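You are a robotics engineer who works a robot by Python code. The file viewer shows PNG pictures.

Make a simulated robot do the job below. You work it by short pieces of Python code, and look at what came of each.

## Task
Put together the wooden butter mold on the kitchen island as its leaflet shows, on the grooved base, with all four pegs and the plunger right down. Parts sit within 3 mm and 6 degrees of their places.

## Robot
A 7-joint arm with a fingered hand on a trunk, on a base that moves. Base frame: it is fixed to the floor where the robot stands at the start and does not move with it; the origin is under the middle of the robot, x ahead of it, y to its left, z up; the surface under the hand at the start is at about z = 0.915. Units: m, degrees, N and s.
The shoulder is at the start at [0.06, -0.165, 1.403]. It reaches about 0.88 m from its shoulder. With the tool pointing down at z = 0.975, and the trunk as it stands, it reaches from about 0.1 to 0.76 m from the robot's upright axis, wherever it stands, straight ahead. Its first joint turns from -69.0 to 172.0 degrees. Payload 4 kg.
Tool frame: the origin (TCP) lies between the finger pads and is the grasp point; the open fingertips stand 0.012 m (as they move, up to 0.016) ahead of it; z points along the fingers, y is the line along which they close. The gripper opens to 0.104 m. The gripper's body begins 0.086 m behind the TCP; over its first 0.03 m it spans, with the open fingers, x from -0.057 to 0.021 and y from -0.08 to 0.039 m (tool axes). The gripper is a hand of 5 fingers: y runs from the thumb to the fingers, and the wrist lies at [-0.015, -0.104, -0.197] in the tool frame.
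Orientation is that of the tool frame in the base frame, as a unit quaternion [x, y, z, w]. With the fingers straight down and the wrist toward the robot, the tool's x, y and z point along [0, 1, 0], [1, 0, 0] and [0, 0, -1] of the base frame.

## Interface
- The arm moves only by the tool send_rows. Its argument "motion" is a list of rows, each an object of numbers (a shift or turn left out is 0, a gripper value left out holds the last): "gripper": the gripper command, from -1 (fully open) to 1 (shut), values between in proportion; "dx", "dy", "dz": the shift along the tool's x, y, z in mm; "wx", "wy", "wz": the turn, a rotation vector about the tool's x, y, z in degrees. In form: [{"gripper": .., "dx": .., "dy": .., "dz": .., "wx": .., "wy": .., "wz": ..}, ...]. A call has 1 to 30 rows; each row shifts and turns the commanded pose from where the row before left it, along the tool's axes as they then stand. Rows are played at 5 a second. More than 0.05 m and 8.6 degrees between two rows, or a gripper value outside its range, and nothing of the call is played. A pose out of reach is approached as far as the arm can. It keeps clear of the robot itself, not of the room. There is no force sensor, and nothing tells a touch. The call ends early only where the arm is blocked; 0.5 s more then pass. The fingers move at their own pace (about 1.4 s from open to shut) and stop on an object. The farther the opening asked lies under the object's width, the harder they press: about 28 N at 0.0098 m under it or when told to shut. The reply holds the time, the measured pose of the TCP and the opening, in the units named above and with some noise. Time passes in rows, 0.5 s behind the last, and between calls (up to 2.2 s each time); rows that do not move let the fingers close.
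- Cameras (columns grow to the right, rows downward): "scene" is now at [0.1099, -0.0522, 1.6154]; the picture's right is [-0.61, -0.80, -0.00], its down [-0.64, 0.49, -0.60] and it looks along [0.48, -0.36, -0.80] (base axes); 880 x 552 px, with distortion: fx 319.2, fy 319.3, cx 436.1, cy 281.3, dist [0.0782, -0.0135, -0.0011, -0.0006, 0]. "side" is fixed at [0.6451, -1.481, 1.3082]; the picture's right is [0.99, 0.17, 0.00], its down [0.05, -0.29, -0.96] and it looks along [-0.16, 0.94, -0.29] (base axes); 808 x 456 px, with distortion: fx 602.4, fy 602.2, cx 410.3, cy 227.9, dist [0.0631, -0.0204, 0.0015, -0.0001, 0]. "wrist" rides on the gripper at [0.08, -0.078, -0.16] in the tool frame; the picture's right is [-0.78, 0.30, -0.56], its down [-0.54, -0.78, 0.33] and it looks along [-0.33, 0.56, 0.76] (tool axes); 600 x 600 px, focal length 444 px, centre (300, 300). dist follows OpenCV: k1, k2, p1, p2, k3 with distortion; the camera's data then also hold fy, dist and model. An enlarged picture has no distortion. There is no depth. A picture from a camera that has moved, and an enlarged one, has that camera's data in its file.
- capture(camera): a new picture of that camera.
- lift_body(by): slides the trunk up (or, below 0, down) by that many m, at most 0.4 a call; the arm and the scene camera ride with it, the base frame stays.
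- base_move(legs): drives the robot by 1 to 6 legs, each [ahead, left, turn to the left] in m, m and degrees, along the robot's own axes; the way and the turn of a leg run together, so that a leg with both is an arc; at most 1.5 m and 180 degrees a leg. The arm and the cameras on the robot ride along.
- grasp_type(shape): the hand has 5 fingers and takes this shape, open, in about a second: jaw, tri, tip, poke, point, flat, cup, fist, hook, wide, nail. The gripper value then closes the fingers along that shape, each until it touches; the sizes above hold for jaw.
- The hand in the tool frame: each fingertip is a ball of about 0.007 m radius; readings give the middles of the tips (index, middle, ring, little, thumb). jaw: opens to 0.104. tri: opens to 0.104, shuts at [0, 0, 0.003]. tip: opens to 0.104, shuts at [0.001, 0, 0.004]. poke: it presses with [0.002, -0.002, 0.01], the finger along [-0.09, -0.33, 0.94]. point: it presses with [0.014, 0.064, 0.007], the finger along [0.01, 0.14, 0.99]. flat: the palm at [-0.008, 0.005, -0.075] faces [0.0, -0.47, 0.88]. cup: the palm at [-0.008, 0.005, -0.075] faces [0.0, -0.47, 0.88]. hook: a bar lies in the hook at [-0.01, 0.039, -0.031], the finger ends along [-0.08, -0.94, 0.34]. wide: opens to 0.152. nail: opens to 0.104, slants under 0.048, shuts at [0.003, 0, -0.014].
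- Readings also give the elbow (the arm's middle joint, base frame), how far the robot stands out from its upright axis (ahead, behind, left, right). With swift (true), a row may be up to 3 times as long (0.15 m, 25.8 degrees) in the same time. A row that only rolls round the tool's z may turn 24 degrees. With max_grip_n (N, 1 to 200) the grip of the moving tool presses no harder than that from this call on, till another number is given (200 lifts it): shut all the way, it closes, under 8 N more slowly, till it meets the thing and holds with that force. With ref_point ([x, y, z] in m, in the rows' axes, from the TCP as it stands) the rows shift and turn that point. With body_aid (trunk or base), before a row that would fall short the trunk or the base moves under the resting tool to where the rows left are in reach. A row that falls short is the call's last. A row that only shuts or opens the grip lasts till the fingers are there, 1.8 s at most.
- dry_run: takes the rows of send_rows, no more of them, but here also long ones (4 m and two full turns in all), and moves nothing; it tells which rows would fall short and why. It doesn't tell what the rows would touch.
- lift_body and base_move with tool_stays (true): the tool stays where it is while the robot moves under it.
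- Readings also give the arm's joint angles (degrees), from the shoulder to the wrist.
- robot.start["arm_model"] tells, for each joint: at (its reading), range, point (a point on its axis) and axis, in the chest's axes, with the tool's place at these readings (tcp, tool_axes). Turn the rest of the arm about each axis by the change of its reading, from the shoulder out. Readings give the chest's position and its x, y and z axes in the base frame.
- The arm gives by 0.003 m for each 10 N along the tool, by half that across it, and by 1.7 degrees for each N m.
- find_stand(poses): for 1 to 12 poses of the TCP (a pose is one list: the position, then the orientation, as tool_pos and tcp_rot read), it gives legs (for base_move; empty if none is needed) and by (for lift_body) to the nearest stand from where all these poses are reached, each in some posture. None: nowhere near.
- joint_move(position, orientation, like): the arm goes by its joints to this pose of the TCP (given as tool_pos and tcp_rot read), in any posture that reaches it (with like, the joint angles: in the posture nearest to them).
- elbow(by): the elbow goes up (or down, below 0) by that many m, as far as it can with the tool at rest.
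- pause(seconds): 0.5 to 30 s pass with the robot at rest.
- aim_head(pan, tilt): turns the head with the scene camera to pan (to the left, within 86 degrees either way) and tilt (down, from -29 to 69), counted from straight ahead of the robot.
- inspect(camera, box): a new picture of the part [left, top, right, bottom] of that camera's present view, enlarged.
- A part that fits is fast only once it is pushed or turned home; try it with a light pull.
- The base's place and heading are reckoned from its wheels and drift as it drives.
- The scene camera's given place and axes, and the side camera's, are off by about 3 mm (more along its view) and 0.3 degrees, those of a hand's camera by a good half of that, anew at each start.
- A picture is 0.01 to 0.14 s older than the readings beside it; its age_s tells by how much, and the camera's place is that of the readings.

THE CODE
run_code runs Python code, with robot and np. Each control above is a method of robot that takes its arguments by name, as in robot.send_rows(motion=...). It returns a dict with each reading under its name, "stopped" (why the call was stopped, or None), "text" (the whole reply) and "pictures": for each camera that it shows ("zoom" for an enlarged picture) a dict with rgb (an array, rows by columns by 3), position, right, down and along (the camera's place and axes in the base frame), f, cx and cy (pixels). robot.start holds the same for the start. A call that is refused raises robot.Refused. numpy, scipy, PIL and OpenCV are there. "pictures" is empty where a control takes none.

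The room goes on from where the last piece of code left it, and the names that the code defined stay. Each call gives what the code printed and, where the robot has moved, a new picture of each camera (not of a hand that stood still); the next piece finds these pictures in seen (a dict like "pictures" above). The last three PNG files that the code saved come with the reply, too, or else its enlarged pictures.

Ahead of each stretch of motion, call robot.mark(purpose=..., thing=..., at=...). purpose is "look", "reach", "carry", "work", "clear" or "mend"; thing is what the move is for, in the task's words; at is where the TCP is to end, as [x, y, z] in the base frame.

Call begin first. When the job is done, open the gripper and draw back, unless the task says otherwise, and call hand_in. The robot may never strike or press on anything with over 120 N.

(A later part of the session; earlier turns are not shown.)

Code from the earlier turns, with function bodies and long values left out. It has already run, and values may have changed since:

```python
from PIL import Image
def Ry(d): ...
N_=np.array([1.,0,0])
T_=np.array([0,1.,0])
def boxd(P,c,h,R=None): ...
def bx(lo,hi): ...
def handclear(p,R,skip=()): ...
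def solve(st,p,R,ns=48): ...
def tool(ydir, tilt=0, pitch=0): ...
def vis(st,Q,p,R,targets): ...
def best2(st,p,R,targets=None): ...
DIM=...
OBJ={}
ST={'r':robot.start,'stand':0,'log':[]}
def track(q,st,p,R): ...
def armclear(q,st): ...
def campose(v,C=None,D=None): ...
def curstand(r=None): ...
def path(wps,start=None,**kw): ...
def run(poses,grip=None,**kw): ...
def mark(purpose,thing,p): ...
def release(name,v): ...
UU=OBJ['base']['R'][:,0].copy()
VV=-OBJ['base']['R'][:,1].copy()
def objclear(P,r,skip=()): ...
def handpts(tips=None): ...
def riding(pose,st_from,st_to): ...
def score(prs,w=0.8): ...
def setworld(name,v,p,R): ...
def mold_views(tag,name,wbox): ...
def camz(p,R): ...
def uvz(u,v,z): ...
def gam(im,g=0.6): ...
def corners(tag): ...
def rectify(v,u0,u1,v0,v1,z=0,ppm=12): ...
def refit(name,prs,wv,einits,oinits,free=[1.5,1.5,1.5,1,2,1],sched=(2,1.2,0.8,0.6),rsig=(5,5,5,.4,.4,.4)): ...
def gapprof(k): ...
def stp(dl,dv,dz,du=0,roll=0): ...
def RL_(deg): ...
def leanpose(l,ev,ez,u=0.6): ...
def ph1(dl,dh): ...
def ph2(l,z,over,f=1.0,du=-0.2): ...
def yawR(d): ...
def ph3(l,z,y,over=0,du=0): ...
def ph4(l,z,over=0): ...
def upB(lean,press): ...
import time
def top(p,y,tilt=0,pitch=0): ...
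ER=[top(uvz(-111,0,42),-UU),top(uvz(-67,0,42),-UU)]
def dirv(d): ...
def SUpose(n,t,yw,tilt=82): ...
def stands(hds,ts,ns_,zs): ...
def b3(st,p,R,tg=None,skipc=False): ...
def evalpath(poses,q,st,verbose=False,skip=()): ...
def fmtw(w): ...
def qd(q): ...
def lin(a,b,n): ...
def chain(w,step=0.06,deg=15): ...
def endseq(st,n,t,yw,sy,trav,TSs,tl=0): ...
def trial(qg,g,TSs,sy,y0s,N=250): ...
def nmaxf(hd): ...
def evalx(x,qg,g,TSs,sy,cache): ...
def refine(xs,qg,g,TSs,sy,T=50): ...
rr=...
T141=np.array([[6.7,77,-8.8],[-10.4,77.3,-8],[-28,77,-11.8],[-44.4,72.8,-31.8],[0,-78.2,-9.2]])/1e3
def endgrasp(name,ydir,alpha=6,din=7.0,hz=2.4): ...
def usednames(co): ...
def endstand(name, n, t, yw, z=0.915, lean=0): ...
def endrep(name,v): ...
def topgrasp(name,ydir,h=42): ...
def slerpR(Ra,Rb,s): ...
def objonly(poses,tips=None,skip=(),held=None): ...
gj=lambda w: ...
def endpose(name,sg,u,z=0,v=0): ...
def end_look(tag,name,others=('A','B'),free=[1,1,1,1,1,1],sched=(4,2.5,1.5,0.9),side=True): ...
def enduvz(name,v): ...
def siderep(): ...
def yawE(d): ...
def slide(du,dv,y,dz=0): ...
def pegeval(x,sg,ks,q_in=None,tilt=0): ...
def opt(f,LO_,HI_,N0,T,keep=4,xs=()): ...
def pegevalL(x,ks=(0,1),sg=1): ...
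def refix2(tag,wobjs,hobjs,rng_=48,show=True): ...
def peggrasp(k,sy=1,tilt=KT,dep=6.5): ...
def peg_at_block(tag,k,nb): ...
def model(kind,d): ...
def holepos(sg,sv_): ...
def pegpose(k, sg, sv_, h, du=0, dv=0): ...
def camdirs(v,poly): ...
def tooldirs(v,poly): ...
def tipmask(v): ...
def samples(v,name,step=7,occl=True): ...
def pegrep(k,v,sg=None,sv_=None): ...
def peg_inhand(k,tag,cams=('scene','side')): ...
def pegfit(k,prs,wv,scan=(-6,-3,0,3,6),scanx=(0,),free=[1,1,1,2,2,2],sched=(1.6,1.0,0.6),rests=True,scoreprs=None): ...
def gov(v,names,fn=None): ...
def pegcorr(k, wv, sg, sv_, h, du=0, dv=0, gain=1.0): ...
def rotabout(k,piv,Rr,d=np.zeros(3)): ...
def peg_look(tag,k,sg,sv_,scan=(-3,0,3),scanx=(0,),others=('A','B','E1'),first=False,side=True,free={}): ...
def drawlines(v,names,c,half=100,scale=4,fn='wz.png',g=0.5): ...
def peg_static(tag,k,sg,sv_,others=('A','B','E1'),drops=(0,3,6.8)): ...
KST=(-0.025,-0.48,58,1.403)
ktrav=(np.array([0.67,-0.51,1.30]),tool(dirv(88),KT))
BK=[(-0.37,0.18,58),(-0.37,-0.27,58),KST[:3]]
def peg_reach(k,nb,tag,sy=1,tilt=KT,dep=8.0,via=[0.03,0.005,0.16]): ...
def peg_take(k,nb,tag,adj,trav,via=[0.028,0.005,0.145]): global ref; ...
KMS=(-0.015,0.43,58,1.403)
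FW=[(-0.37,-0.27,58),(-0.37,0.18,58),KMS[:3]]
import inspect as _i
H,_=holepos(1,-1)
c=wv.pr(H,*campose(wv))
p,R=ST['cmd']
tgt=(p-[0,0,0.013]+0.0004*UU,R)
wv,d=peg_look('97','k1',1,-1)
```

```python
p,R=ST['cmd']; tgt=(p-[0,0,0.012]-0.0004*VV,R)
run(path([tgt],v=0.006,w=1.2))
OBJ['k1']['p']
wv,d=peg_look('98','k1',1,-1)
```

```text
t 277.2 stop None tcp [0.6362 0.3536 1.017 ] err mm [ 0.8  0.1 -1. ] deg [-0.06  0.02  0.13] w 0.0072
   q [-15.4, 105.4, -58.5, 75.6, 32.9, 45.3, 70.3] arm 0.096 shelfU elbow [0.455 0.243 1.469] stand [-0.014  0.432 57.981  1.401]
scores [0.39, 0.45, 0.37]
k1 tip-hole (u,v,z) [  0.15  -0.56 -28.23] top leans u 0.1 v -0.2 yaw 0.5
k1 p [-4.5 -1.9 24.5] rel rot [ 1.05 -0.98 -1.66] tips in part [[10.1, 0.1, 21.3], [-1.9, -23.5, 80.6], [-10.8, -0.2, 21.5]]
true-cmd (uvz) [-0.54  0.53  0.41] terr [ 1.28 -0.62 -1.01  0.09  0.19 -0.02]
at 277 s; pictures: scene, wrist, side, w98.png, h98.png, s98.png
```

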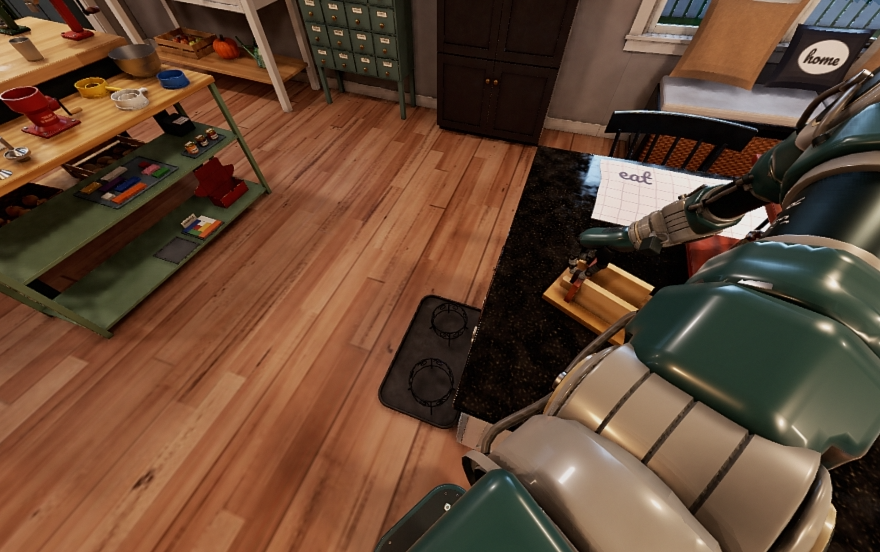

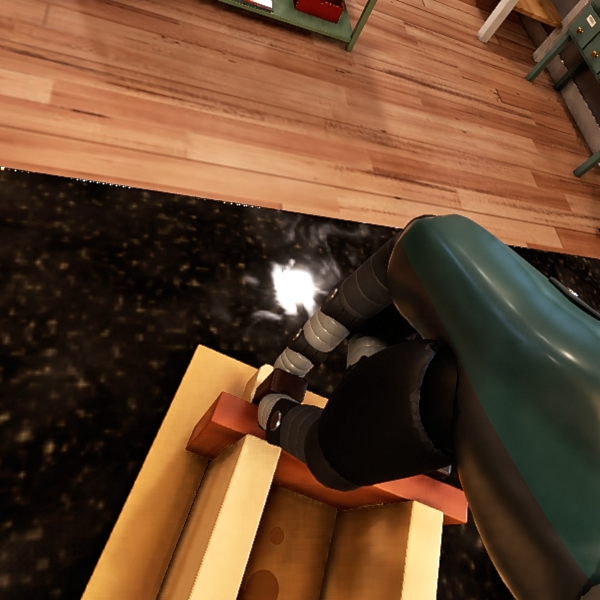

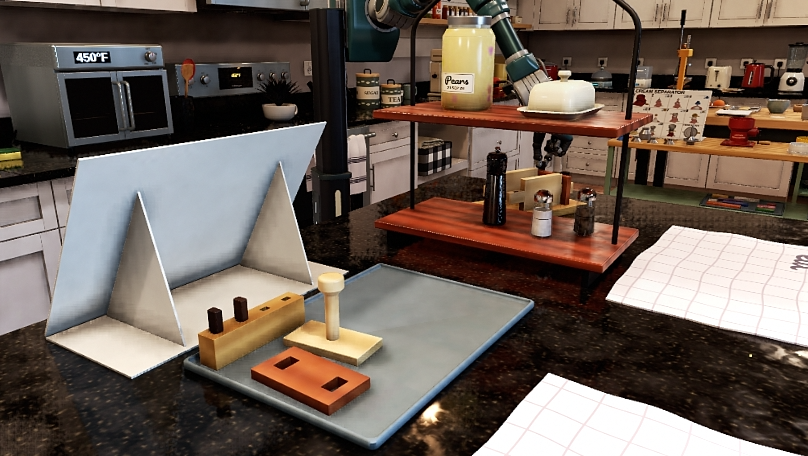

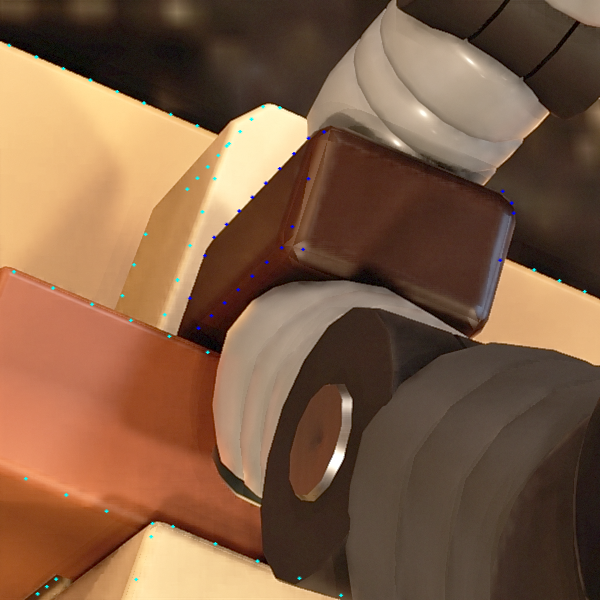

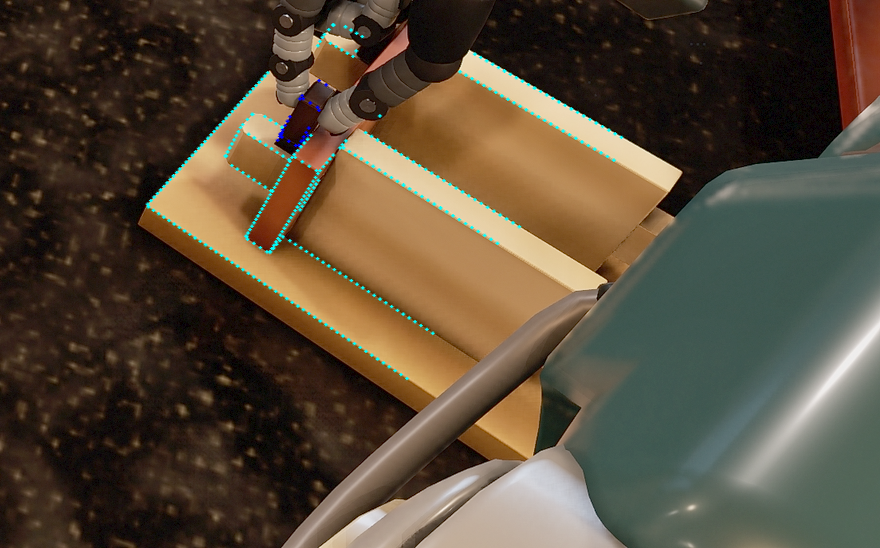

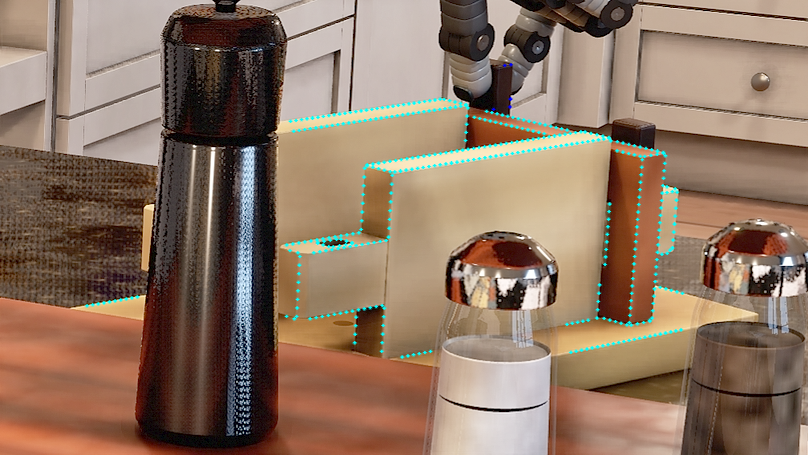

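```python
release('k1',wv)
p,R=ST['cmd']; mark('clear','peg (left end board, near side)',p)
run([(p,R)],gj(0.0155))
wv=peg_static('99','k1',1,-1,drops=(0,5,11.8))
```

```text
t 278.7 stop None tcp [0.6363 0.3536 1.0172] err mm [ 0.8  0.  -0.8] deg [-0.07  0.    0.13] w 0.016
   q [-15.4, 105.4, -58.5, 75.6, 32.9, 45.3, 70.3] arm 0.096 shelfU elbow [0.455 0.243 1.469] stand [-0.014  0.432 57.972  1.401]
scores [0.3, 0.27, 0.63]
k1 tip-hole (u,v,z) [  0.22  -0.27 -40.2 ] top leans u 0.1 v 0.1 yaw 0.8
head bottom over tenon -0.5
at 279 s; pictures: scene, wrist, side, w99.png, h99.png, s99.png
```

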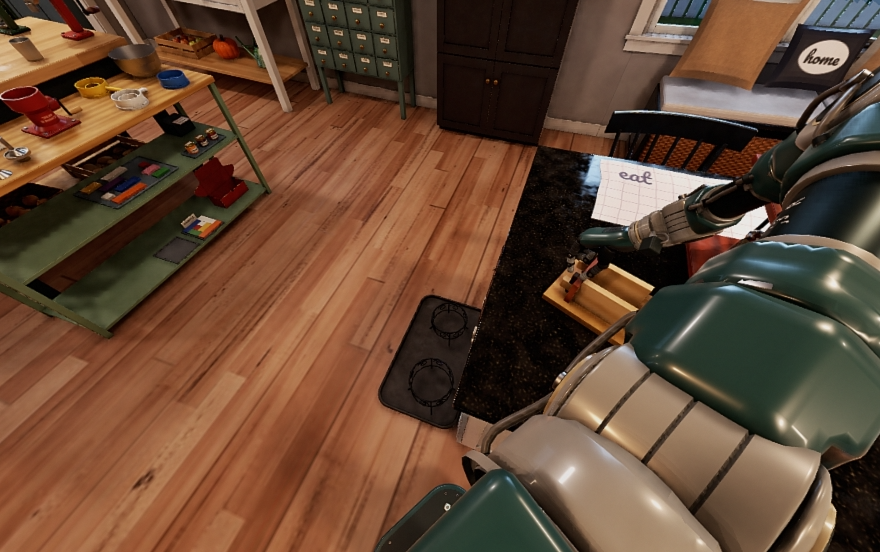

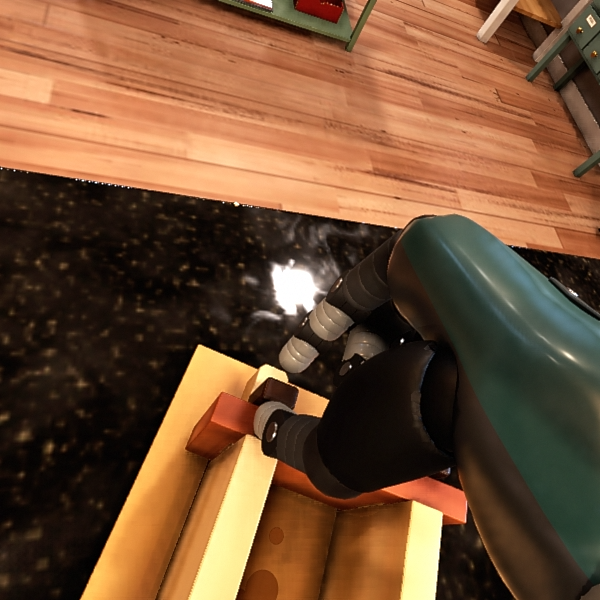

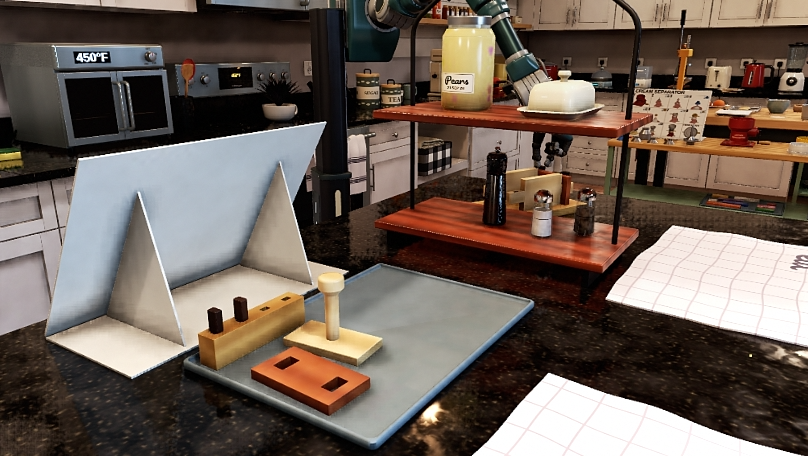

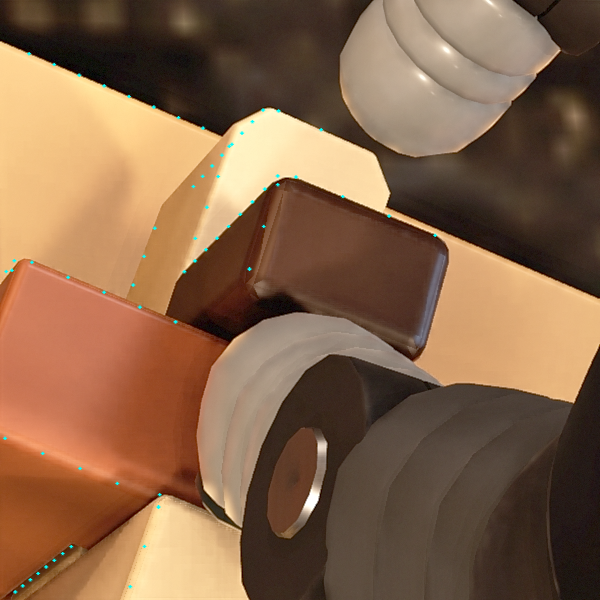

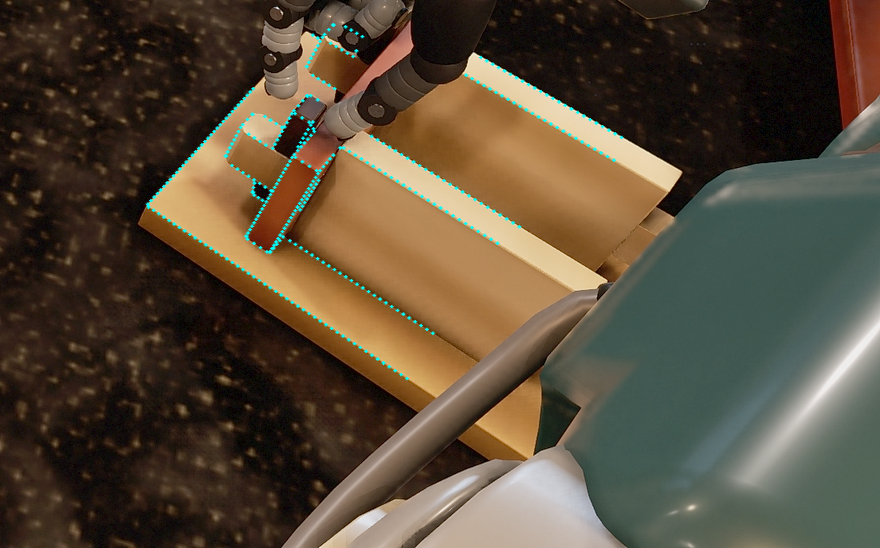

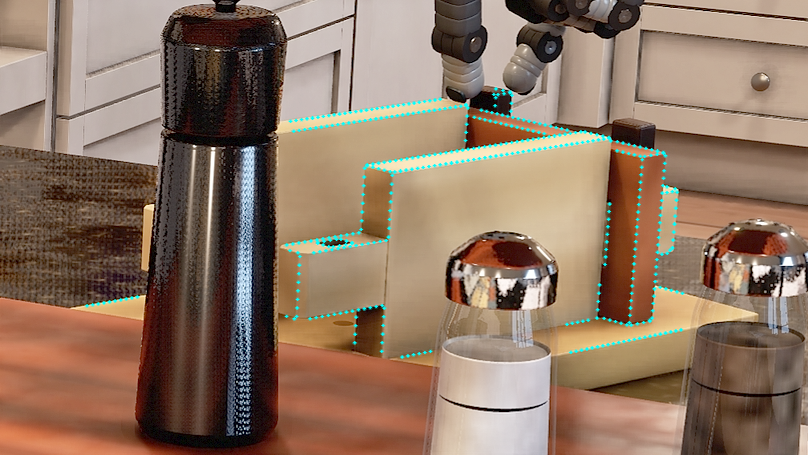

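```python
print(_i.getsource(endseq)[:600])
for l in ST['log']:
    if l['time_s']>150: print(l['time_s'],l['shape'],np.round(l['robot x, y, heading'],2),np.round(l['tool_pos'],2),np.round(l['joint angles']).astype(int),l['gripper_width'])
print(KST,KMS,FW,BK,ktrav[0])
```

```text
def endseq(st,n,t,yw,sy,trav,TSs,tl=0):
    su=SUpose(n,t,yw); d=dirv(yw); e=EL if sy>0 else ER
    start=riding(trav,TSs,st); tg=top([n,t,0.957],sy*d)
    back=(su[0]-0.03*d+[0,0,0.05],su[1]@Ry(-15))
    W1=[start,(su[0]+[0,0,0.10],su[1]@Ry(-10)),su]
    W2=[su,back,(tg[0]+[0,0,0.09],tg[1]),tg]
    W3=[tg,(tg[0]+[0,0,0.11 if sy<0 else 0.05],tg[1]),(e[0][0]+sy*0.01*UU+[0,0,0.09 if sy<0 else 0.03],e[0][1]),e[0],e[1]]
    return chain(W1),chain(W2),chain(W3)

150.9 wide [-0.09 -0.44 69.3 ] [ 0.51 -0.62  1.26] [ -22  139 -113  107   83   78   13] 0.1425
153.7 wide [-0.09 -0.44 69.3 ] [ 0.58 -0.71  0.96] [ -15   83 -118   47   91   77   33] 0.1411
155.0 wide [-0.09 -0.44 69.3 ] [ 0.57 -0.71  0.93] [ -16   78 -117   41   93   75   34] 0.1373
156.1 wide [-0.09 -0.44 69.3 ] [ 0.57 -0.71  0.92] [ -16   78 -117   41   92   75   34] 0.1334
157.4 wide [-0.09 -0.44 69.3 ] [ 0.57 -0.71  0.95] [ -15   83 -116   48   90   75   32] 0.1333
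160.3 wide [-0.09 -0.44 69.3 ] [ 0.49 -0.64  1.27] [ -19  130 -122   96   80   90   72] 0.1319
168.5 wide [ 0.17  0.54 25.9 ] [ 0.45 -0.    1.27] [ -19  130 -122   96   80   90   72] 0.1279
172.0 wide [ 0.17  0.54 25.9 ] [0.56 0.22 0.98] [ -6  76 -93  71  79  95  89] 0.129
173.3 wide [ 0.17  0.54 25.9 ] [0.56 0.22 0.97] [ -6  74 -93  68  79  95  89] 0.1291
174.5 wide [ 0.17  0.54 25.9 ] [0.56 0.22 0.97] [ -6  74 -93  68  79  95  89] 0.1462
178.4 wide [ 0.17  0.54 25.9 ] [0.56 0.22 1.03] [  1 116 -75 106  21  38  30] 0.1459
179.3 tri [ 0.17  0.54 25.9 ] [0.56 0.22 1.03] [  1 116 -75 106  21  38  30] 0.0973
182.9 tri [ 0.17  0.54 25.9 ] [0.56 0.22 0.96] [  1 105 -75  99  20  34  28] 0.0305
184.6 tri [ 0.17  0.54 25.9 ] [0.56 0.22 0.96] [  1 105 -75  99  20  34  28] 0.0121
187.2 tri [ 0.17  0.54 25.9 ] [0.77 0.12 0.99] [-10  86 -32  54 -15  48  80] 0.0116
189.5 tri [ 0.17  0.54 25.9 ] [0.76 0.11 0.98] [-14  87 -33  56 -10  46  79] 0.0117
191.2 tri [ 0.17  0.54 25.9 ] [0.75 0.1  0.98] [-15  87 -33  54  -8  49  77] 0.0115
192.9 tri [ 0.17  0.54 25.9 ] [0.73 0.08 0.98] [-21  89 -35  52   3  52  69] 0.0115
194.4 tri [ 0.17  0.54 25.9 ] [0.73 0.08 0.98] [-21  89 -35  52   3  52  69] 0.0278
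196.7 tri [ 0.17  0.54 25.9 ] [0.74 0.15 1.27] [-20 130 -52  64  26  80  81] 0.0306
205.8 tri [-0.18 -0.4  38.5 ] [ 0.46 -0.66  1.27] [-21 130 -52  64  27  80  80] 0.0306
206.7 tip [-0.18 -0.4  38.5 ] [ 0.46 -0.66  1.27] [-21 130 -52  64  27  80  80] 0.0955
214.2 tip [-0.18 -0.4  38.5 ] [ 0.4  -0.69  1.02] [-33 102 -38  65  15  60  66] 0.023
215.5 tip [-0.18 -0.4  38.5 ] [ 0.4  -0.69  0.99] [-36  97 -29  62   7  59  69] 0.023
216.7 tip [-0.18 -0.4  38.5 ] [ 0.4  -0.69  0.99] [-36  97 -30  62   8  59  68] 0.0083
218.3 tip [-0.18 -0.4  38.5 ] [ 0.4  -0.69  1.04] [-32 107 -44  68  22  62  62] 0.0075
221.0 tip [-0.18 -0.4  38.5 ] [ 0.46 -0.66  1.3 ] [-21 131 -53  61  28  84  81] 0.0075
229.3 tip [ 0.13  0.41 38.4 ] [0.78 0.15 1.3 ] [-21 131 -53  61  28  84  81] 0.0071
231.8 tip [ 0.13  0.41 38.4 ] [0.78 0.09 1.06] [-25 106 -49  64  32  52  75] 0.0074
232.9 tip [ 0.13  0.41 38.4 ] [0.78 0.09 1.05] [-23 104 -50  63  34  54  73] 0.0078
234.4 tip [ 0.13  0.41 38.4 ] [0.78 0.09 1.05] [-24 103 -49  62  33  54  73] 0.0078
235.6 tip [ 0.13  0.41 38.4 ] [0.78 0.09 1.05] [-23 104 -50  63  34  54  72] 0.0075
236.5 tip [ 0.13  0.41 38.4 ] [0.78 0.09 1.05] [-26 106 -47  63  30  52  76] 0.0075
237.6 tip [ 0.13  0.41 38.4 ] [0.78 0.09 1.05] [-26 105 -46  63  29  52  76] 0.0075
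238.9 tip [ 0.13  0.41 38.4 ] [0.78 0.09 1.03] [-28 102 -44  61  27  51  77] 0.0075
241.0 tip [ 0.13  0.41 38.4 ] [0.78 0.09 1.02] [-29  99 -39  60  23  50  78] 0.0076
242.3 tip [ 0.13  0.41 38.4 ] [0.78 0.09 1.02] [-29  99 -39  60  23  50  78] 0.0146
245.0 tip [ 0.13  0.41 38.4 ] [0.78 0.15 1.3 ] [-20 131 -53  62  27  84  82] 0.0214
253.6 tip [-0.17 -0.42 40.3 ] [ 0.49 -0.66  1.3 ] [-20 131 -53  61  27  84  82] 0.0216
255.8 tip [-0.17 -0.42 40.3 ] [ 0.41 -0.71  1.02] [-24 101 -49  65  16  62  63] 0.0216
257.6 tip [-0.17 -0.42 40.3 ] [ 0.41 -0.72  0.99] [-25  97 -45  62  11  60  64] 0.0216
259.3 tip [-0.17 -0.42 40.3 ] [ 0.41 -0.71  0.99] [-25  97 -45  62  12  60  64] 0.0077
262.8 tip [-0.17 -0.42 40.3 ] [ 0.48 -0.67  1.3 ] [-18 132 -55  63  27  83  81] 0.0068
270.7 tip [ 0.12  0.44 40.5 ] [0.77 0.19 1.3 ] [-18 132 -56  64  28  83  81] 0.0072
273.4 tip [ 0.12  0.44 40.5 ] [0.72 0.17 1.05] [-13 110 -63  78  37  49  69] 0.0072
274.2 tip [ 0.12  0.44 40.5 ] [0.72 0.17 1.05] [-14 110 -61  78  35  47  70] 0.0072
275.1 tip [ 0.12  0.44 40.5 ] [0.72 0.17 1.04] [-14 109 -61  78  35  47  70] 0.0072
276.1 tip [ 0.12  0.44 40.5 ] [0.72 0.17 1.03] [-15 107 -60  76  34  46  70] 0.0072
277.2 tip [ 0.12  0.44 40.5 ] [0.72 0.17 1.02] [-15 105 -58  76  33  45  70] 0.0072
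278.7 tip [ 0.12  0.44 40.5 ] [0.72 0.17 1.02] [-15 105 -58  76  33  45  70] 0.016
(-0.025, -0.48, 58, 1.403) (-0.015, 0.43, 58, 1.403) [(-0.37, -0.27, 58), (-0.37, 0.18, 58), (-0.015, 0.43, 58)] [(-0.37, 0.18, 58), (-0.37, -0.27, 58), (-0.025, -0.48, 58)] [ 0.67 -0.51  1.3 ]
at 279 s; pictures: none, as the robot has not moved
```

```python
qcur=np.radians(ST['r']['joint angles']); stc=curstand(); pc,Rc_=ST['cmd']
gE2=endgrasp('E2',N_,alpha=6,hz=2.6); print(gE2[0])
objonly([gE2,(gE2[0]+[0,0,0.035],gE2[1]),(gE2[0]+[0,0,0.08],gE2[1])],tips=T141,skip=('E2',))
Pp,rr=handpts(T141)
for a_ in (0,3,6):
    g_=endgrasp('E2',N_,alpha=a_,hz=2.6); X=g_[0]+Pp@g_[1].T
    o=OBJ['P']; L=(X-o['p'])@o['R']; print(a_,[round(float((boxd(L,(lo+hi)/2,(hi-lo)/2)-rr).min())*1e3,1) for lo,hi in model(o['kind'],DIM)[1]], 'block',round(float((boxd(X,*bx([0.592,-0.672,0.92],[0.624,-0.514,0.996]))-rr).min())*1e3,1),handclear(*g_,('counter',)))
def e2pick(x):
    dn,t1,h1,an,at_,ay=x; s1=(nmaxf(h1)-dn,t1,h1,1.403)
    trav=(np.array([an,t1+at_,1.28]),tool(dirv(ay),-10)); e=riding(trav,s1,stc)
    qt,w0,a0,_=evalpath(chain([(pc,Rc_),(pc+[0,0,0.06],Rc_),e]),qcur,stc)
    if w0['e']>0.002: return (-1-w0['e'],)
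    qg,w1,a1,_=evalpath(chain([trav,(gE2[0]+[0.01,0,0.13],gE2[1]),gE2]),qt,s1)
    if w1['e']>0.002: return (-1-w1['e'],)
    m=dict((k,min(w0[k],w1[k])) for k in w0); sc=min(m['jm']/300,m['arm']+0.02,m['selfc'],m['hand']+0.04,(min(qg[3],qt[3])*57.3-12)/400)
    return (sc-(a0/2+a1)/8000,sc,a0,a1,np.round(s1,3),np.round([an,at_,ay],2),m,qd(qt),qd(qg),np.array(x))
popE=opt(e2pick,np.array([0,-0.75,30,0.62,-0.2,0]),np.array([0.15,-0.35,90,0.75,0.1,90]),150,40)
for a in popE: print('%.3f'%a[1],int(a[2]),int(a[3]),a[4],a[5],fmtw(a[6]),a[7],a[8])
```

```text
[ 0.7421 -0.6115  0.9254]
Traceback (most recent call last):
  File "code179", line 3, in <module>
    objonly([gE2,(gE2[0]+[0,0,0.035],gE2[1]),(gE2[0]+[0,0,0.08],gE2[1])],tips=T141,skip=('E2',))
    ~~~~~~~^^^^^^^^^^^^^^^^^^^^^^^^^^^^^^^^^^^^^^^^^^^^^^^^^^^^^^^^^^^^^^^^^^^^^^^^^^^^^^^^^^^^^
  File "code130", line 10, in objonly
    Pp,rr=handpts(tips)
          ~~~~~~~^^^^^^
  File "code38", line 10, in handpts
    for a,b,rr in handcaps(tips or ST['r']['fingertips']):
                           ^^^^^^^^^^^^^^^^^^^^^^^^^^^^^
ValueError: The truth value of an array with more than one element is ambiguous. Use a.any() or a.all()
at 279 s; pictures: none, as the robot has not moved
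```

```python
t141=np.array(T141).tolist()
objonly([gE2,(gE2[0]+[0,0,0.035],gE2[1]),(gE2[0]+[0,0,0.08],gE2[1])],tips=t141,skip=('E2',))
Pp,rr=handpts(t141)
for a_ in (0,3,6):
    g_=endgrasp('E2',N_,alpha=a_,hz=2.6); X=g_[0]+Pp@g_[1].T
    o=OBJ['P']; L=(X-o['p'])@o['R']; print(a_,[round(float((boxd(L,(lo+hi)/2,(hi-lo)/2)-rr).min())*1e3,1) for lo,hi in model(o['kind'],DIM)[1]], 'block',round(float((boxd(X,*bx([0.592,-0.672,0.92],[0.624,-0.514,0.996]))-rr).min())*1e3,1),handclear(*g_,('counter',)))
def e2pick(x):
    dn,t1,h1,an,at_,ay=x; s1=(nmaxf(h1)-dn,t1,h1,1.403)
    trav=(np.array([an,t1+at_,1.28]),tool(dirv(ay),-10)); e=riding(trav,s1,stc)
    qt,w0,a0,_=evalpath(chain([(pc,Rc_),(pc+[0,0,0.06],Rc_),e]),qcur,stc)
    if w0['e']>0.002: return (-1-w0['e'],)
    qg,w1,a1,_=evalpath(chain([trav,(gE2[0]+[0.01,0,0.13],gE2[1]),gE2]),qt,s1)
    if w1['e']>0.002: return (-1-w1['e'],)
    m=dict((k,min(w0[k],w1[k])) for k in w0); sc=min(m['jm']/300,m['arm']+0.02,m['selfc'],m['hand']+0.04,(min(qg[3],qt[3])*57.3-12)/400)
    return (sc-(a0/2+a1)/8000,sc,a0,a1,np.round(s1,3),np.round([an,at_,ay],2),m,qd(qt),qd(qg),np.array(x))
popE=opt(e2pick,np.array([0,-0.75,30,0.62,-0.2,0]),np.array([0.15,-0.35,90,0.75,0.1,90]),150,40)
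for a in popE: print('%.3f'%a[1],int(a[2]),int(a[3]),a[4],a[5],fmtw(a[6]),a[7],a[8])
```

```text
tray3 P17 P30
0 [16.7, 31.6, 18.3] block 32.6 (np.float64(0.08065569236449269), 'leaflet')
3 [16.5, 28.6, 13.1] block 32.6 (np.float64(0.08093336816857863), 'leaflet')
6 [16.2, 25.0, 7.9] block 32.6 (np.float64(0.08143454033605177), 'leaflet')
0.074 48 126 [-0.004 -0.444 77.631  1.403] [ 0.71  0.01 90.  ] e 0.000 arm 0.054 jm 22.856 selfc 0.234 hand 0.052 [ -4 122 -88  53  37  88  74] [-10  92 -94  66 135  18  41]
0.070 42 122 [-0.015 -0.576 73.142  1.403] [ 0.75  0.07 78.26] e 0.000 arm 0.050 jm 21.060 selfc 0.234 hand 0.073 [-17 121 -65  48  34  78  92] [ 18  93 -87  73  36 -23 119]
0.070 46 128 [-0.01  -0.57  70.903  1.403] [ 0.73  0.06 90.  ] e 0.000 arm 0.050 jm 21.149 selfc 0.234 hand 0.073 [-20 120 -57  46  28  84  86] [ 12  92 -78  74  35 -24 117]
0.066 45 136 [-0.032 -0.6   75.493  1.403] [ 0.66 -0.03 87.75] e 0.000 arm 0.046 jm 19.829 selfc 0.229 hand 0.046 [ -2 126 -92  61  37  86  70] [ 26  91 -95  68  44 -21 112]
at 279 s; pictures: none, as the robot has not moved
```

```python
def q6min(Qs): return float(np.degrees(np.min([q[5] for q in Qs])))
def e2pick(x):
    dn,t1,h1,an,at_,ay=x; s1=(nmaxf(h1)-dn,t1,h1,1.403)
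    trav=(np.array([an,t1+at_,1.28]),tool(dirv(ay),-10)); e=riding(trav,s1,stc)
    qt,w0,a0,Qa=evalpath(chain([(pc,Rc_),(pc+[0,0,0.06],Rc_),e]),qcur,stc)
    if w0['e']>0.002: return (-1-w0['e'],)
    qg,w1,a1,Qb=evalpath(chain([trav,(gE2[0]+[0.01,0,0.13],gE2[1]),gE2]),qt,s1)
    if w1['e']>0.002: return (-1-w1['e'],)
    m=dict((k,min(w0[k],w1[k])) for k in w0); m['q6']=q6min(Qa+Qb); sc=min(m['jm']/300,m['arm']+0.02,m['selfc'],m['hand']+0.04,(min(qg[3],qt[3])*57.3-12)/400,m['q6']/450)
    return (sc-(a0/2+a1)/8000,sc,a0,a1,np.round(s1,3),np.round([an,at_,ay],2),m,qd(qt),qd(qg),np.array(x))
popE=opt(e2pick,np.array([0,-0.75,30,0.62,-0.25,0]),np.array([0.15,-0.3,90,0.75,0.1,90]),200,35,keep=5)
for a in popE: print('%.3f'%a[1],int(a[2]),int(a[3]),a[4],a[5],fmtw(a[6]),a[7],a[8])
print()
for hd in (-20,0,20,40,60,90):
  for t_ in (0.3,0.45,0.6,0.72):
    st=(nmaxf(hd)-0.02,t_,hd,1.403); s_,b=best2(st,*ER[1],[uvz(-90,-40,45)])
    if b is not None: print(np.round(st,2),'%.3f'%s_,b[0].astype(int),b[1],b[2],b[3].round(2))
```

```text
0.049 36 65 [-0.033 -0.33  71.387  1.403] [ 0.7  -0.04 49.85] e 0.000 arm 0.029 jm 14.692 selfc 0.215 hand 0.073 q6 22.077 [ -7 132 -88  73  50  63  91] [   3   81 -122   42   97   24   89]
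0.047 29 71 [-0.026 -0.3   67.96   1.403] [ 0.69  0.01 67.02] e 0.000 arm 0.027 jm 14.239 selfc 0.213 hand 0.073 q6 22.083 [-11 133 -73  72  40  66  87] [   3   81 -120   39   93   24   90]
0.045 52 59 [-0.037 -0.341 71.549  1.403] [ 0.69 -0.15 27.07] e 0.000 arm 0.029 jm 13.545 selfc 0.209 hand 0.035 q6 20.709 [  -3  133 -104   77   61   58   95] [   0   82 -115   42   94   21   89]
0.045 43 68 [-0.045 -0.362 74.799  1.403] [ 0.66 -0.06 52.24] e 0.000 arm 0.025 jm 13.398 selfc 0.209 hand 0.051 q6 21.765 [ -2 134 -98  76  52  66  85] [   2   80 -124   41   98   23   93]
0.044 52 69 [-0.052 -0.445 83.454  1.403] [ 0.67 -0.01 46.02] e 0.000 arm 0.026 jm 13.549 selfc 0.207 hand 0.025 q6 19.902 [  -1  133 -107   77   59   63   89] [   5   81 -132   47  109   23   91]

[  0.02   0.45 -20.     1.4 ] -0.001 [  70  -15 -107   13 -114   91  -52] 0.15 -0.041 [0.34 0.27 1.29]
[0.08 0.3  0.   1.4 ] 0.072 [  82   10 -121   66  -90   93   -9] 0.058 0.071 [0.47 0.09 1.35]
[0.08 0.45 0.   1.4 ] 0.076 [  85   29 -124   74  -97   88  -18] 0.099 0.06 [0.44 0.14 1.36]
[0.08 0.6  0.   1.4 ] 0.086 [  80   45 -116   69 -109   86  -34] 0.128 0.046 [0.39 0.21 1.35]
[0.08 0.72 0.   1.4 ] 0.088 [  47    6   49   54  115   80 -106] 0.161 0.048 [0.39 0.51 1.18]
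[ 0.02  0.3  20.    1.4 ] 0.076 [  81   34 -119   67  -91   92  -11] 0.069 0.059 [0.46 0.1  1.35]
[ 0.02  0.45 20.    1.4 ] 0.078 [  76   53 -110   73 -105   92  -22] 0.091 0.04 [0.42 0.14 1.34]
[ 0.02  0.6  20.    1.4 ] 0.082 [  38   11   52   65  120   90 -102] 0.161 0.043 [0.36 0.46 1.15]
[ 0.02  0.72 20.    1.4 ] 0.071 [  41   27   55   46  124   82 -102] 0.161 0.031 [0.38 0.49 1.19]
[-0.01  0.3  40.    1.4 ] 0.069 [  79   60 -116   73  -93   90  -12] 0.076 0.029 [0.46 0.11 1.36]
[-0.01  0.45 40.    1.4 ] 0.065 [ 39   9  68  74 111  93 -99] 0.161 0.025 [0.35 0.44 1.15]
[-0.01  0.6  40.    1.4 ] 0.070 [  26   29   66   62  130   92 -101] 0.161 0.03 [0.36 0.46 1.15]
[-0.01  0.72 40.    1.4 ] 0.063 [ 22  47  68  37 138  81 -99] 0.161 0.023 [0.38 0.49 1.2 ]
[ 0.   0.3 60.   1.4] 0.051 [ 37   9  77  83 108  98 -94] 0.159 0.011 [0.34 0.41 1.14]
[ 0.    0.45 60.    1.4 ] 0.068 [  33   22   93   80  110   87 -107] 0.161 0.028 [0.38 0.49 1.14]
[ 0.   0.6 60.   1.4] 0.088 [  27   40  110   63  108   75 -114] 0.161 0.048 [0.43 0.55 1.18]
[ 0.    0.72 60.    1.4 ] 0.048 [149  98 101  31 -22  48 -83] 0.161 0.024 [0.45 0.49 1.34]
[ 0.08  0.3  90.    1.4 ] 0.092 [  30   23  119   99  108   87 -111] 0.152 0.054 [0.39 0.5  1.13]
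[ 0.08  0.45 90.    1.4 ] 0.110 [ -19   95 -111   88   13   20  -86] 0.161 0.07 [0.59 0.51 1.42]
[ 0.08  0.6  90.    1.4 ] 0.115 [ 129  106   82   65   49   33 -119] 0.161 0.075 [0.57 0.57 1.34]
[ 0.08  0.72 90.    1.4 ] 0.004 [ 123  141   22   14  102   59 -107] 0.161 0.075 [0.46 0.55 1.27]
at 279 s; pictures: none, as the robot has not moved
```

```python
WT_TIPS=[[0.006,0.075,-0.008],[-0.011,0.075,-0.006],[-0.028,0.075,-0.009],[-0.043,0.07,-0.024],[0,-0.072,-0.005]]
PpW,rrW=handpts(WT_TIPS)
def yawchain(p0,p1,y0,y1,n):
    return [(p0+(p1-p0)*s,tool(dirv(y0+(y1-y0)*s))) for s in np.linspace(0,1,n+1)[1:]]
def e2seq(st,n,t,yw,flip,start):
    su=SUpose(n,t,yw); d=dirv(yw); y1=yw-180*flip; tg=top([n,t,0.964],dirv(y1))
    back=(su[0]-0.03*d+[0,0,0.05],su[1]@Ry(-15))
    W1=chain([start,(su[0]+[0,0,0.10],su[1]@Ry(-10)),su],deg=20)
    W2=chain([su,back,(tg[0]+[0,0,0.09],tool(dirv(yw-90 if flip else yw)))],deg=20)+(yawchain(tg[0]+[0,0,0.09],tg[0]+[0,0,0.08],yw-90,y1,4) if flip else [])+[tg]
    e0=ER[0][0]-0.008*UU+[0,0,0.04]
    W3=[(tg[0]+[0,0,0.04],tg[1])]+yawchain(tg[0]+[0,0,0.04],e0,y1,-112.9,max(3,int(abs(y1+112.9)/20)))+[ER[0],ER[1]]
    return W1,W2,W3
def e2mold(x,qg,s1,flip):
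    dn,t2,h2,n,t,yw,y0,t0_=x; s2=(nmaxf(h2)-dn,t2,h2,1.403)
    su=SUpose(n,t,yw); oc=objclear(su[0]+PpW@su[1].T,rrW)[0]
    if oc<0.02: return (-1,)
    trav=(np.array([0.70,-0.47,1.27]),tool(dirv(y0),t0_)); q,w,tr,Qs=evalpath(chain([gE2,(gE2[0]+[0,0,0.13],gE2[1]),trav],step=0.09,deg=20),qg,s1); W=[w]; Qk=[qd(q)]
    if w['e']>0.002: return (-1,)
    for Pp in e2seq(s2,n,t,yw,flip,riding(trav,s1,s2)):
        q,w,a,Qn=evalpath(Pp,q,s2); W.append(w);tr+=a;Qk.append(qd(q)); Qs+=Qn
        if w['e']>0.002: return (-1-w['e'],)
    m=dict((k,min(w[k] for w in W)) for k in W[0]); v_=min(vis(s2,q[None],*ER[1],[uvz(-90,-40,45),uvz(-90,40,45)])[0],0.1); q4=min(a[3] for a in Qs)*57.3
    sc=min(m['jm']/300,m['arm']+0.03,m['selfc'],m['hand']+0.02,v_+0.04,oc+0.02,(q4-12)/400)
    return (sc-tr/12000,sc,tr,np.round(s2,3),np.round((n,t,yw),3),np.round((y0,t0_)),m,v_,oc,Qk,np.array(x))
def showm(pop):
    for a in pop: print('%.3f %.3f tr %d'%a[:3],a[3],a[4],a[5],fmtw(a[6]),'vis %.3f oc %.3f'%(a[7],a[8]),*a[9])
s1a=(-0.004,-0.444,77.6,1.403); qga=np.radians([-10,92,-94,66,135,18,41]); qga=track(qga,s1a,*gE2)[0]
s1b=(-0.02,-0.37,74,1.403); qgb=track(np.radians([3,81,-122,42,97,24,89]),s1b,*gE2)[0]; print(qd(qga),qd(qgb),armclear(qgb,s1b)[:2])
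MLO=np.array([0,0.2,-20,0.37,0.16,-70,-30,-50]);MHI=np.array([0.15,0.72,90,0.50,0.46,110,90,10])
t0=time.time(); popM={}
for flip in (0,1):
    popM['b',flip]=opt(lambda x:e2mold(x,qgb,s1b,flip),MLO,MHI,400,50); print('flip',flip); showm(popM['b',flip])
print(time.time()-t0)
```

```text
[-10  92 -94  67 136  18  41] [   6   86 -119   53  110   21   71] (np.float64(0.042925882320046425), 'leaflet')
flip 0
0.028 0.068 tr 489 [ 0.023  0.578 15.541  1.403] [ 0.37   0.313 70.399] [ 40. -39.] e 0.000 arm 0.047 jm 21.357 selfc 0.231 hand 0.048 vis 0.032 oc 0.105 [  22  116 -116   48   51   88  114] [  27   74 -123   87   82   87   73] [ 15  98 -74 113 -20  16  66] [ 64  58 -91  64  62 -91 141]
-0.001 0.036 tr 443 [-0.084  0.459 35.775  1.403] [ 0.391  0.332 81.209] [ -2. -37.] e 0.000 arm 0.015 jm 10.874 selfc 0.192 hand 0.026 vis 0.002 oc 0.090 [  11  136 -108   89   73   48  113] [  32   73 -124   87   92   85   75] [ 14  96 -68 106 -23  17  78] [ 55  59 -74  44  61 -94 137]
-0.005 0.030 tr 412 [0.073 0.72  5.666 1.403] [ 0.398  0.271 40.303] [ -9. -43.] e 0.000 arm 0.066 jm 8.937 selfc 0.188 hand 0.048 vis 0.004 oc 0.078 [  15  137 -109   94   80   45  111] [  34   72 -136   77  105   94   86] [ 33 100 -92  95   1  25  59] [ 50  56 -63  56  43 -90 121]
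-0.017 0.018 tr 417 [-0.027  0.577 28.357  1.403] [ 0.437  0.262 69.988] [-16. -33.] e 0.000 arm 0.011 jm 5.306 selfc 0.174 hand 0.023 vis -0.000 oc 0.024 [   9  142 -102   99   83   31  110] [  30   71 -137   68  100   97   93] [  41  100 -100   90   -4   34   57] [ 65  67 -99  55  72 -84 136]
flip 1
0.006 0.040 tr 409 [-0.016  0.501 11.351  1.403] [ 0.425  0.173 82.73 ] [ -4. -47.] e 0.000 arm 0.010 jm 13.067 selfc 0.199 hand 0.020 vis 0.020 oc 0.032 [  18  134 -112   88   76   53  114] [ 20  70 -91  58  51  75 106] [  62   69 -100  106   52  -92  157] [ 69  40 -93  51  63 -95 141]
0.004 0.040 tr 438 [-0.023  0.598 18.792  1.403] [  0.432   0.312 105.226] [ 28. -18.] e 0.000 arm 0.010 jm 13.506 selfc 0.206 hand 0.041 vis 0.010 oc 0.031 [   4  133 -104   78   56   58  101] [  9  63 -63  41  19  86 121] [  60   76 -103  114   40  -86  149] [ 66  55 -94  48  66 -86 132]
-0.045 0.000 tr 535 [ 0.005  0.667 15.79   1.403] [ 0.42   0.267 79.285] [-30.  -2.] e 0.000 arm 0.010 jm 0.000 selfc 0.163 hand 0.048 vis -0.005 oc 0.041 [  4 145 -81 100 116 -20  76] [ 160  141 -147   44  139  -83  -35] [  80   83 -126  107   53  -81  156] [  76   56 -119   47   80  -76  129]
100.08142399787903
at 279 s; pictures: none, as the robot has not moved
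```

```python
def pegR(x,qlike):
    dn1,t1,h1,dn2,t2,h2,an,at_,ay,tilt=x
    s1=(nmaxf(h1)-dn1,t1,h1,1.403); s2=(nmaxf(h2)-dn2,t2,h2,1.403)
    g=top(uvz(-81,0,80),-UU,tilt); s=solve(s2,*g,24)
    if s is None: return (-2,)
    Q,D,S_,jm,el=s; c=np.sqrt((((np.degrees(Q)-qlike)*[1,1,1,1,.7,.7,.5])**2).sum(1))+5000*np.maximum(0,0.05-D)+5*np.maximum(0,18-jm)
    if c.min()>110: return (-2,)
    q0=Q[c.argmin()]; trav=(np.array([0.612+an,-0.638+at_,1.30]),tool(dirv(-90+ay),tilt)); W=[];tr=0;Qk=[];Qs=[]
    qt,w,a,_=evalpath(chain([g,(g[0]+[0,0.02,0.12],g[1]),riding(trav,s1,s2)],step=0.09,deg=20),q0,s2); W.append(w); Qk.append(qd(qt))
    if w['e']>0.002: return (-1-w['e'],)
    for k in ('k2','k3'):
        g=top(OBJ[k]['p']+[0,0,0.026],-T_,tilt); q,w,a,Qn=evalpath(chain([trav,(g[0]+[0.02,0,0.15],g[1]),g],step=0.09,deg=20),qt,s1); W.append(w); tr+=a; Qs+=Qn
        if w['e']>0.002: return (-1-w['e'],)
    Qk.append(qd(q)); vv_=0.1
    for s in (-1,1):
        g=top(uvz(-81,s*40,84),-UU,tilt); q,w,a,Qn=evalpath(chain([riding(trav,s1,s2),(g[0]+[0,0.02,0.12],g[1]),g],step=0.09,deg=20),qt,s2); W.append(w); tr+=a; Qs+=Qn
        if w['e']>0.002: return (-1-w['e'],)
        vv_=min(vv_,vis(s2,q[None],*g,[uvz(-81,s*40,50)])[0]); Qk.append(qd(q))
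    m=dict((k,min(w[k] for w in W)) for k in W[0]); q4=min(a[3] for a in Qs)*57.3
    sc=min(m['jm']/300,m['arm']+0.035,m['selfc'],m['hand']+0.04,vv_+0.04,(q4-12)/400)
    return (sc-tr/12000-abs(h1-h2)/6000,sc,tr,np.round(s1,3),np.round(s2,3),np.round([an,at_,ay,tilt],2),m,vv_,0,Qk,np.array(x))
RLO=np.array([0,-0.8,-20,0,0.25,-20,0,-0.1,-45,-20]);RHI=np.array([0.15,-0.1,90,0.15,0.72,90,0.12,0.2,30,20])
FAM={'F1':[64,58,-91,64,62,-91,141],'F1b':[80,45,-116,69,-109,86,-34],'F2':[-19,95,-111,88,13,20,-86]}
popR={}
for f_,ql in FAM.items():
    popR[f_]=opt(lambda x:pegR(x,np.array(ql)),RLO,RHI,400,45); print(f_); showm(popR[f_])
```

```text
F1
0.016 0.034 tr 183 [-0.024 -0.34  60.786  1.403] [-0.037  0.541 42.402  1.403] [  0.02   0.03 -17.99  -0.53] e 0.000 arm 0.024 jm 12.067 selfc 0.220 hand 0.026 vis -0.006 oc 0.000 [ 33 127 -61  82  95 -98 130] [  43  105 -108   81   80  -53  139] [ 20  93 -59  79  78 -83 148] [ 18  77 -36  52  60 -91 128]
0.013 0.026 tr 151 [ 0.023 -0.288 -0.201  1.403] [ 0.061  0.552 -4.991  1.403] [ 0.03  0.11 15.17 -7.17] e 0.000 arm -0.009 jm 7.888 selfc 0.196 hand 0.003 vis 0.039 oc 0.000 [ 109   39 -103   86   69 -102  118] [  80   45 -114   75   56  -78  138] [  82   42 -112   86   65  -94  160] [  81   34 -110   63   66  -89  146]
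0.012 0.036 tr 234 [-0.062 -0.236 57.512  1.403] [-0.025  0.394 85.907  1.403] [ 0.04  0.04 15.29 -6.02] e 0.000 arm 0.004 jm 10.789 selfc 0.193 hand 0.007 vis 0.001 oc 0.000 [ 24 132 -73  76 100 -58  94] [  25   99 -105   62   98  -36  126] [  34  115 -123   91  110  -44  160] [  46  110 -135   69  123  -49  141]
0.011 0.032 tr 255 [-0.033 -0.522 90.     1.403] [ 0.025  0.364 88.461  1.403] [ 0.04  0.2  16.    7.42] e 0.000 arm 0.052 jm 9.657 selfc 0.189 hand 0.035 vis 0.003 oc 0.000 [  9 135 -65  82 117 -84 116] [  36  107 -127   77  120  -45  127] [  34  117 -126   93  124  -48  143] [  45  111 -137   72  134  -55  128]
F1b
0.031 0.046 tr 176 [-0.    -0.386 15.344  1.403] [-0.018  0.573 12.603  1.403] [ 0.05  0.17 30.   -2.24] e 0.000 arm 0.014 jm 13.746 selfc 0.188 hand 0.020 vis 0.012 oc 0.000 [ 117   36 -116   82 -102   98  -64] [  89   50 -128   79 -111   78  -34] [  90   54 -127   71 -101   84  -32] [  82   42 -123   39  -96   81  -51]
0.026 0.043 tr 209 [ 0.091 -0.258 -0.136  1.403] [ 0.058  0.72  -0.224  1.403] [  0.1   -0.1  -17.71  -1.04] e 0.000 arm 0.016 jm 14.618 selfc 0.201 hand 0.024 vis 0.003 oc 0.000 [ 112   40 -122   47 -101  100  -72] [  90   50 -130   86 -118   75  -40] [  90   54 -128   68 -106   78  -45] [  80   39 -122   32  -98   75  -65]
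0.021 0.033 tr 147 [-0.028 -0.49   0.238  1.403] [ 0.012  0.438 -0.308  1.403] [ 0.03 -0.05 -0.41 -6.17] e 0.000 arm -0.002 jm 11.306 selfc 0.155 hand 0.007 vis 0.051 oc 0.000 [ 112   20 -116   62  -97  103  -54] [  83   15 -123   59 -107   82  -34] [  88   27 -122   76 -100   91  -13] [  84   20 -121   51  -99   89  -30]
0.016 0.040 tr 240 [-0.055 -0.646 50.634  1.403] [-0.096  0.376 28.938  1.403] [ 0.12  0.16 30.   -6.96] e 0.000 arm 0.005 jm 12.023 selfc 0.206 hand 0.004 vis 0.001 oc 0.000 [ 112   42 -122   48 -103   97  -68] [  91   63 -132   79 -101   82  -15] [  88   50 -124   66  -96   89  -18] [  80   40 -121   34  -93   86  -38]
F2
0.054 0.077 tr 262 [ 0.023 -0.334 79.243  1.403] [ 0.017  0.487 80.852  1.403] [  0.11  -0.   -21.41   3.65] e 0.000 arm 0.045 jm 23.136 selfc 0.242 hand 0.037 vis 0.041 oc 0.000 [  -7  117 -124   48   -1   75  -98] [ -22   99 -103   81  -10   14  -93] [-26 104 -99  86  -3  28 -80] [ -14   95 -113   63    2   43  -85]
0.052 0.071 tr 197 [-0.022 -0.227 67.895  1.403] [ 0.001  0.452 82.221  1.403] [ 0.01 -0.07  0.16  2.42] e 0.000 arm 0.036 jm 21.305 selfc 0.227 hand 0.036 vis 0.035 oc 0.000 [   5  125 -124   59  -10   47 -124] [ -15   94 -103   59  -17   24  -96] [-31 105 -92  87  -6  30 -74] [ -18   97 -106   64   -3   44  -79]
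0.048 0.065 tr 189 [-0.037 -0.264 74.724  1.403] [ 0.03   0.418 82.339  1.403] [ 0.05  0.15 -9.73 16.65] e 0.000 arm 0.061 jm 19.546 selfc 0.230 hand 0.033 vis 0.027 oc 0.000 [ -28  125  -96   55   -7   79 -105] [ -12   83 -123   38    6   49 -112] [-32 105 -88  84  -5  44 -82] [-26  96 -97  60  -2  58 -86]
0.047 0.067 tr 197 [-0.053 -0.209 67.134  1.403] [ 0.012  0.413 86.35   1.403] [ 0.02 -0.02  5.99  3.73] e 0.000 arm 0.034 jm 20.039 selfc 0.231 hand 0.037 vis 0.036 oc 0.000 [   3  124 -115   54  -16   50 -123] [  -2   88 -120   43   -7   34 -104] [-25 106 -97  90  -7  30 -72] [ -12   98 -112   68   -2   44  -78]
at 279 s; pictures: none, as the robot has not moved
```

```python
def e2seq(st,n,t,yw,flip,start):
    su=SUpose(n,t,yw); d=dirv(yw); y1=yw+180*flip; tg=top([n,t,0.964],dirv(y1))
    back=(su[0]-0.03*d+[0,0,0.05],su[1]@Ry(-15))
    W1=chain([start,(su[0]+[0,0,0.10],su[1]@Ry(-10)),su],deg=20)
    W2=chain([su,back,(tg[0]+[0,0,0.09],tool(dirv(yw)))],deg=20)+(yawchain(tg[0]+[0,0,0.09],tg[0]+[0,0,0.08],yw,y1,8) if flip else [])+[tg]
    e0=ER[0][0]-0.008*UU+[0,0,0.11]
    W3=[(tg[0]+[0,0,0.11],tg[1])]+yawchain(tg[0]+[0,0,0.11],e0,y1,247.1,max(3,int(abs(y1-247.1)/20)))+[ER[0],ER[1]]
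    return W1,W2,W3
MLO=np.array([0,0.25,30,0.36,0.16,30,-30,-50]);MHI=np.array([0.15,0.72,90,0.56,0.48,150,90,10])
for flip in (0,1):
    popM['c',flip]=opt(lambda x:e2mold(x,qgb,s1b,flip),MLO,MHI,400,55,xs=[np.array([0.04,0.5,70,0.457,0.39,96,50,-20])]); print('flip',flip); showm(popM['c',flip])
```

```text
flip 0
0.008 0.039 tr 373 [ 0.034  0.547 66.497  1.403] [  0.362   0.454 150.   ] [90. 10.] e 0.000 arm 0.010 jm 11.693 selfc 0.220 hand 0.020 vis -0.000 oc 0.021 [   2  129 -101   67   45   76   46] [  -2   71 -114   68   52  103   70] [  16  107 -105  119   -1   24    4] [  12  102 -106   77  -61   39  -41]
0.006 0.039 tr 397 [ 0.008  0.576 34.188  1.403] [  0.436   0.4   118.176] [39. -6.] e 0.000 arm 0.010 jm 12.214 selfc 0.203 hand 0.019 vis 0.001 oc 0.034 [   0  135 -101   80   55   55   88] [  3  73 -81  61  38  85 102] [  9  95 -62 101 -37  42  59] [  12   76  -34   69 -122   91  -41]
0.004 0.040 tr 423 [ 0.02   0.645 31.716  1.403] [  0.462   0.412 109.489] [80.  3.] e 0.000 arm 0.010 jm 16.379 selfc 0.222 hand 0.020 vis 0.001 oc 0.039 [   2  128 -101   66   45   75   59] [ -2  71 -75  53  41  88 106] [ -1  97 -56  94 -25  44  51] [   1   72  -17   63 -130   90  -52]
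-0.009 0.025 tr 416 [-0.088  0.404 51.35   1.403] [  0.42    0.476 131.555] [ -6. -31.] e 0.000 arm 0.010 jm 7.959 selfc 0.184 hand 0.007 vis -0.015 oc 0.025 [   7  139 -104   94   75   40  112] [ 14  69 -75  63  35  69 109] [ 33  80 -67  91 -55  51  84] [  40   75  -70   53 -106   90  -36]
flip 1
0.001 0.040 tr 462 [ 0.007  0.642 30.     1.403] [ 0.449  0.381 95.887] [53. -9.] e 0.000 arm 0.010 jm 13.584 selfc 0.218 hand 0.020 vis -0.000 oc 0.045 [   4  129 -102   69   48   68   85] [   9   73 -100   59   64   90   98] [   8   84  -53  118 -136   89  -20] [  20   73  -40   59 -126   88  -51]
-0.008 0.030 tr 459 [-0.079  0.476 36.622  1.403] [  0.372   0.313 104.753] [-14. -47.] e 0.000 arm 0.010 jm 9.093 selfc 0.185 hand 0.019 vis 0.001 oc 0.087 [  18  138 -109   97   86   44  109] [  25   74 -117   69   66   88   91] [  31   79  -77  121 -136   95  -15] [  49   62  -65   46 -122   94  -45]
-0.012 0.036 tr 565 [-0.089  0.344 39.115  1.403] [  0.36    0.432 108.427] [ -8. -49.] e 0.000 arm 0.010 jm 10.669 selfc 0.193 hand 0.018 vis -0.004 oc 0.141 [  19  135 -112   91   80   51  113] [ 28  66 -97  90  69  55  74] [  79   38 -120  103 -107   94    3] [  77   51 -120   45  -88   87  -32]
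-0.019 0.019 tr 459 [-0.1    0.41  52.223  1.403] [  0.376   0.368 132.403] [ -7. -27.] e 0.000 arm 0.010 jm 6.064 selfc 0.168 hand 0.008 vis -0.021 oc 0.042 [   4  140 -102   95   75   37  111] [  16   73 -100   60   49   88   99] [  24   82  -73  125 -145   92  -22] [  37   74  -64   48 -108   90  -39]
at 279 s; pictures: none, as the robot has not moved
```

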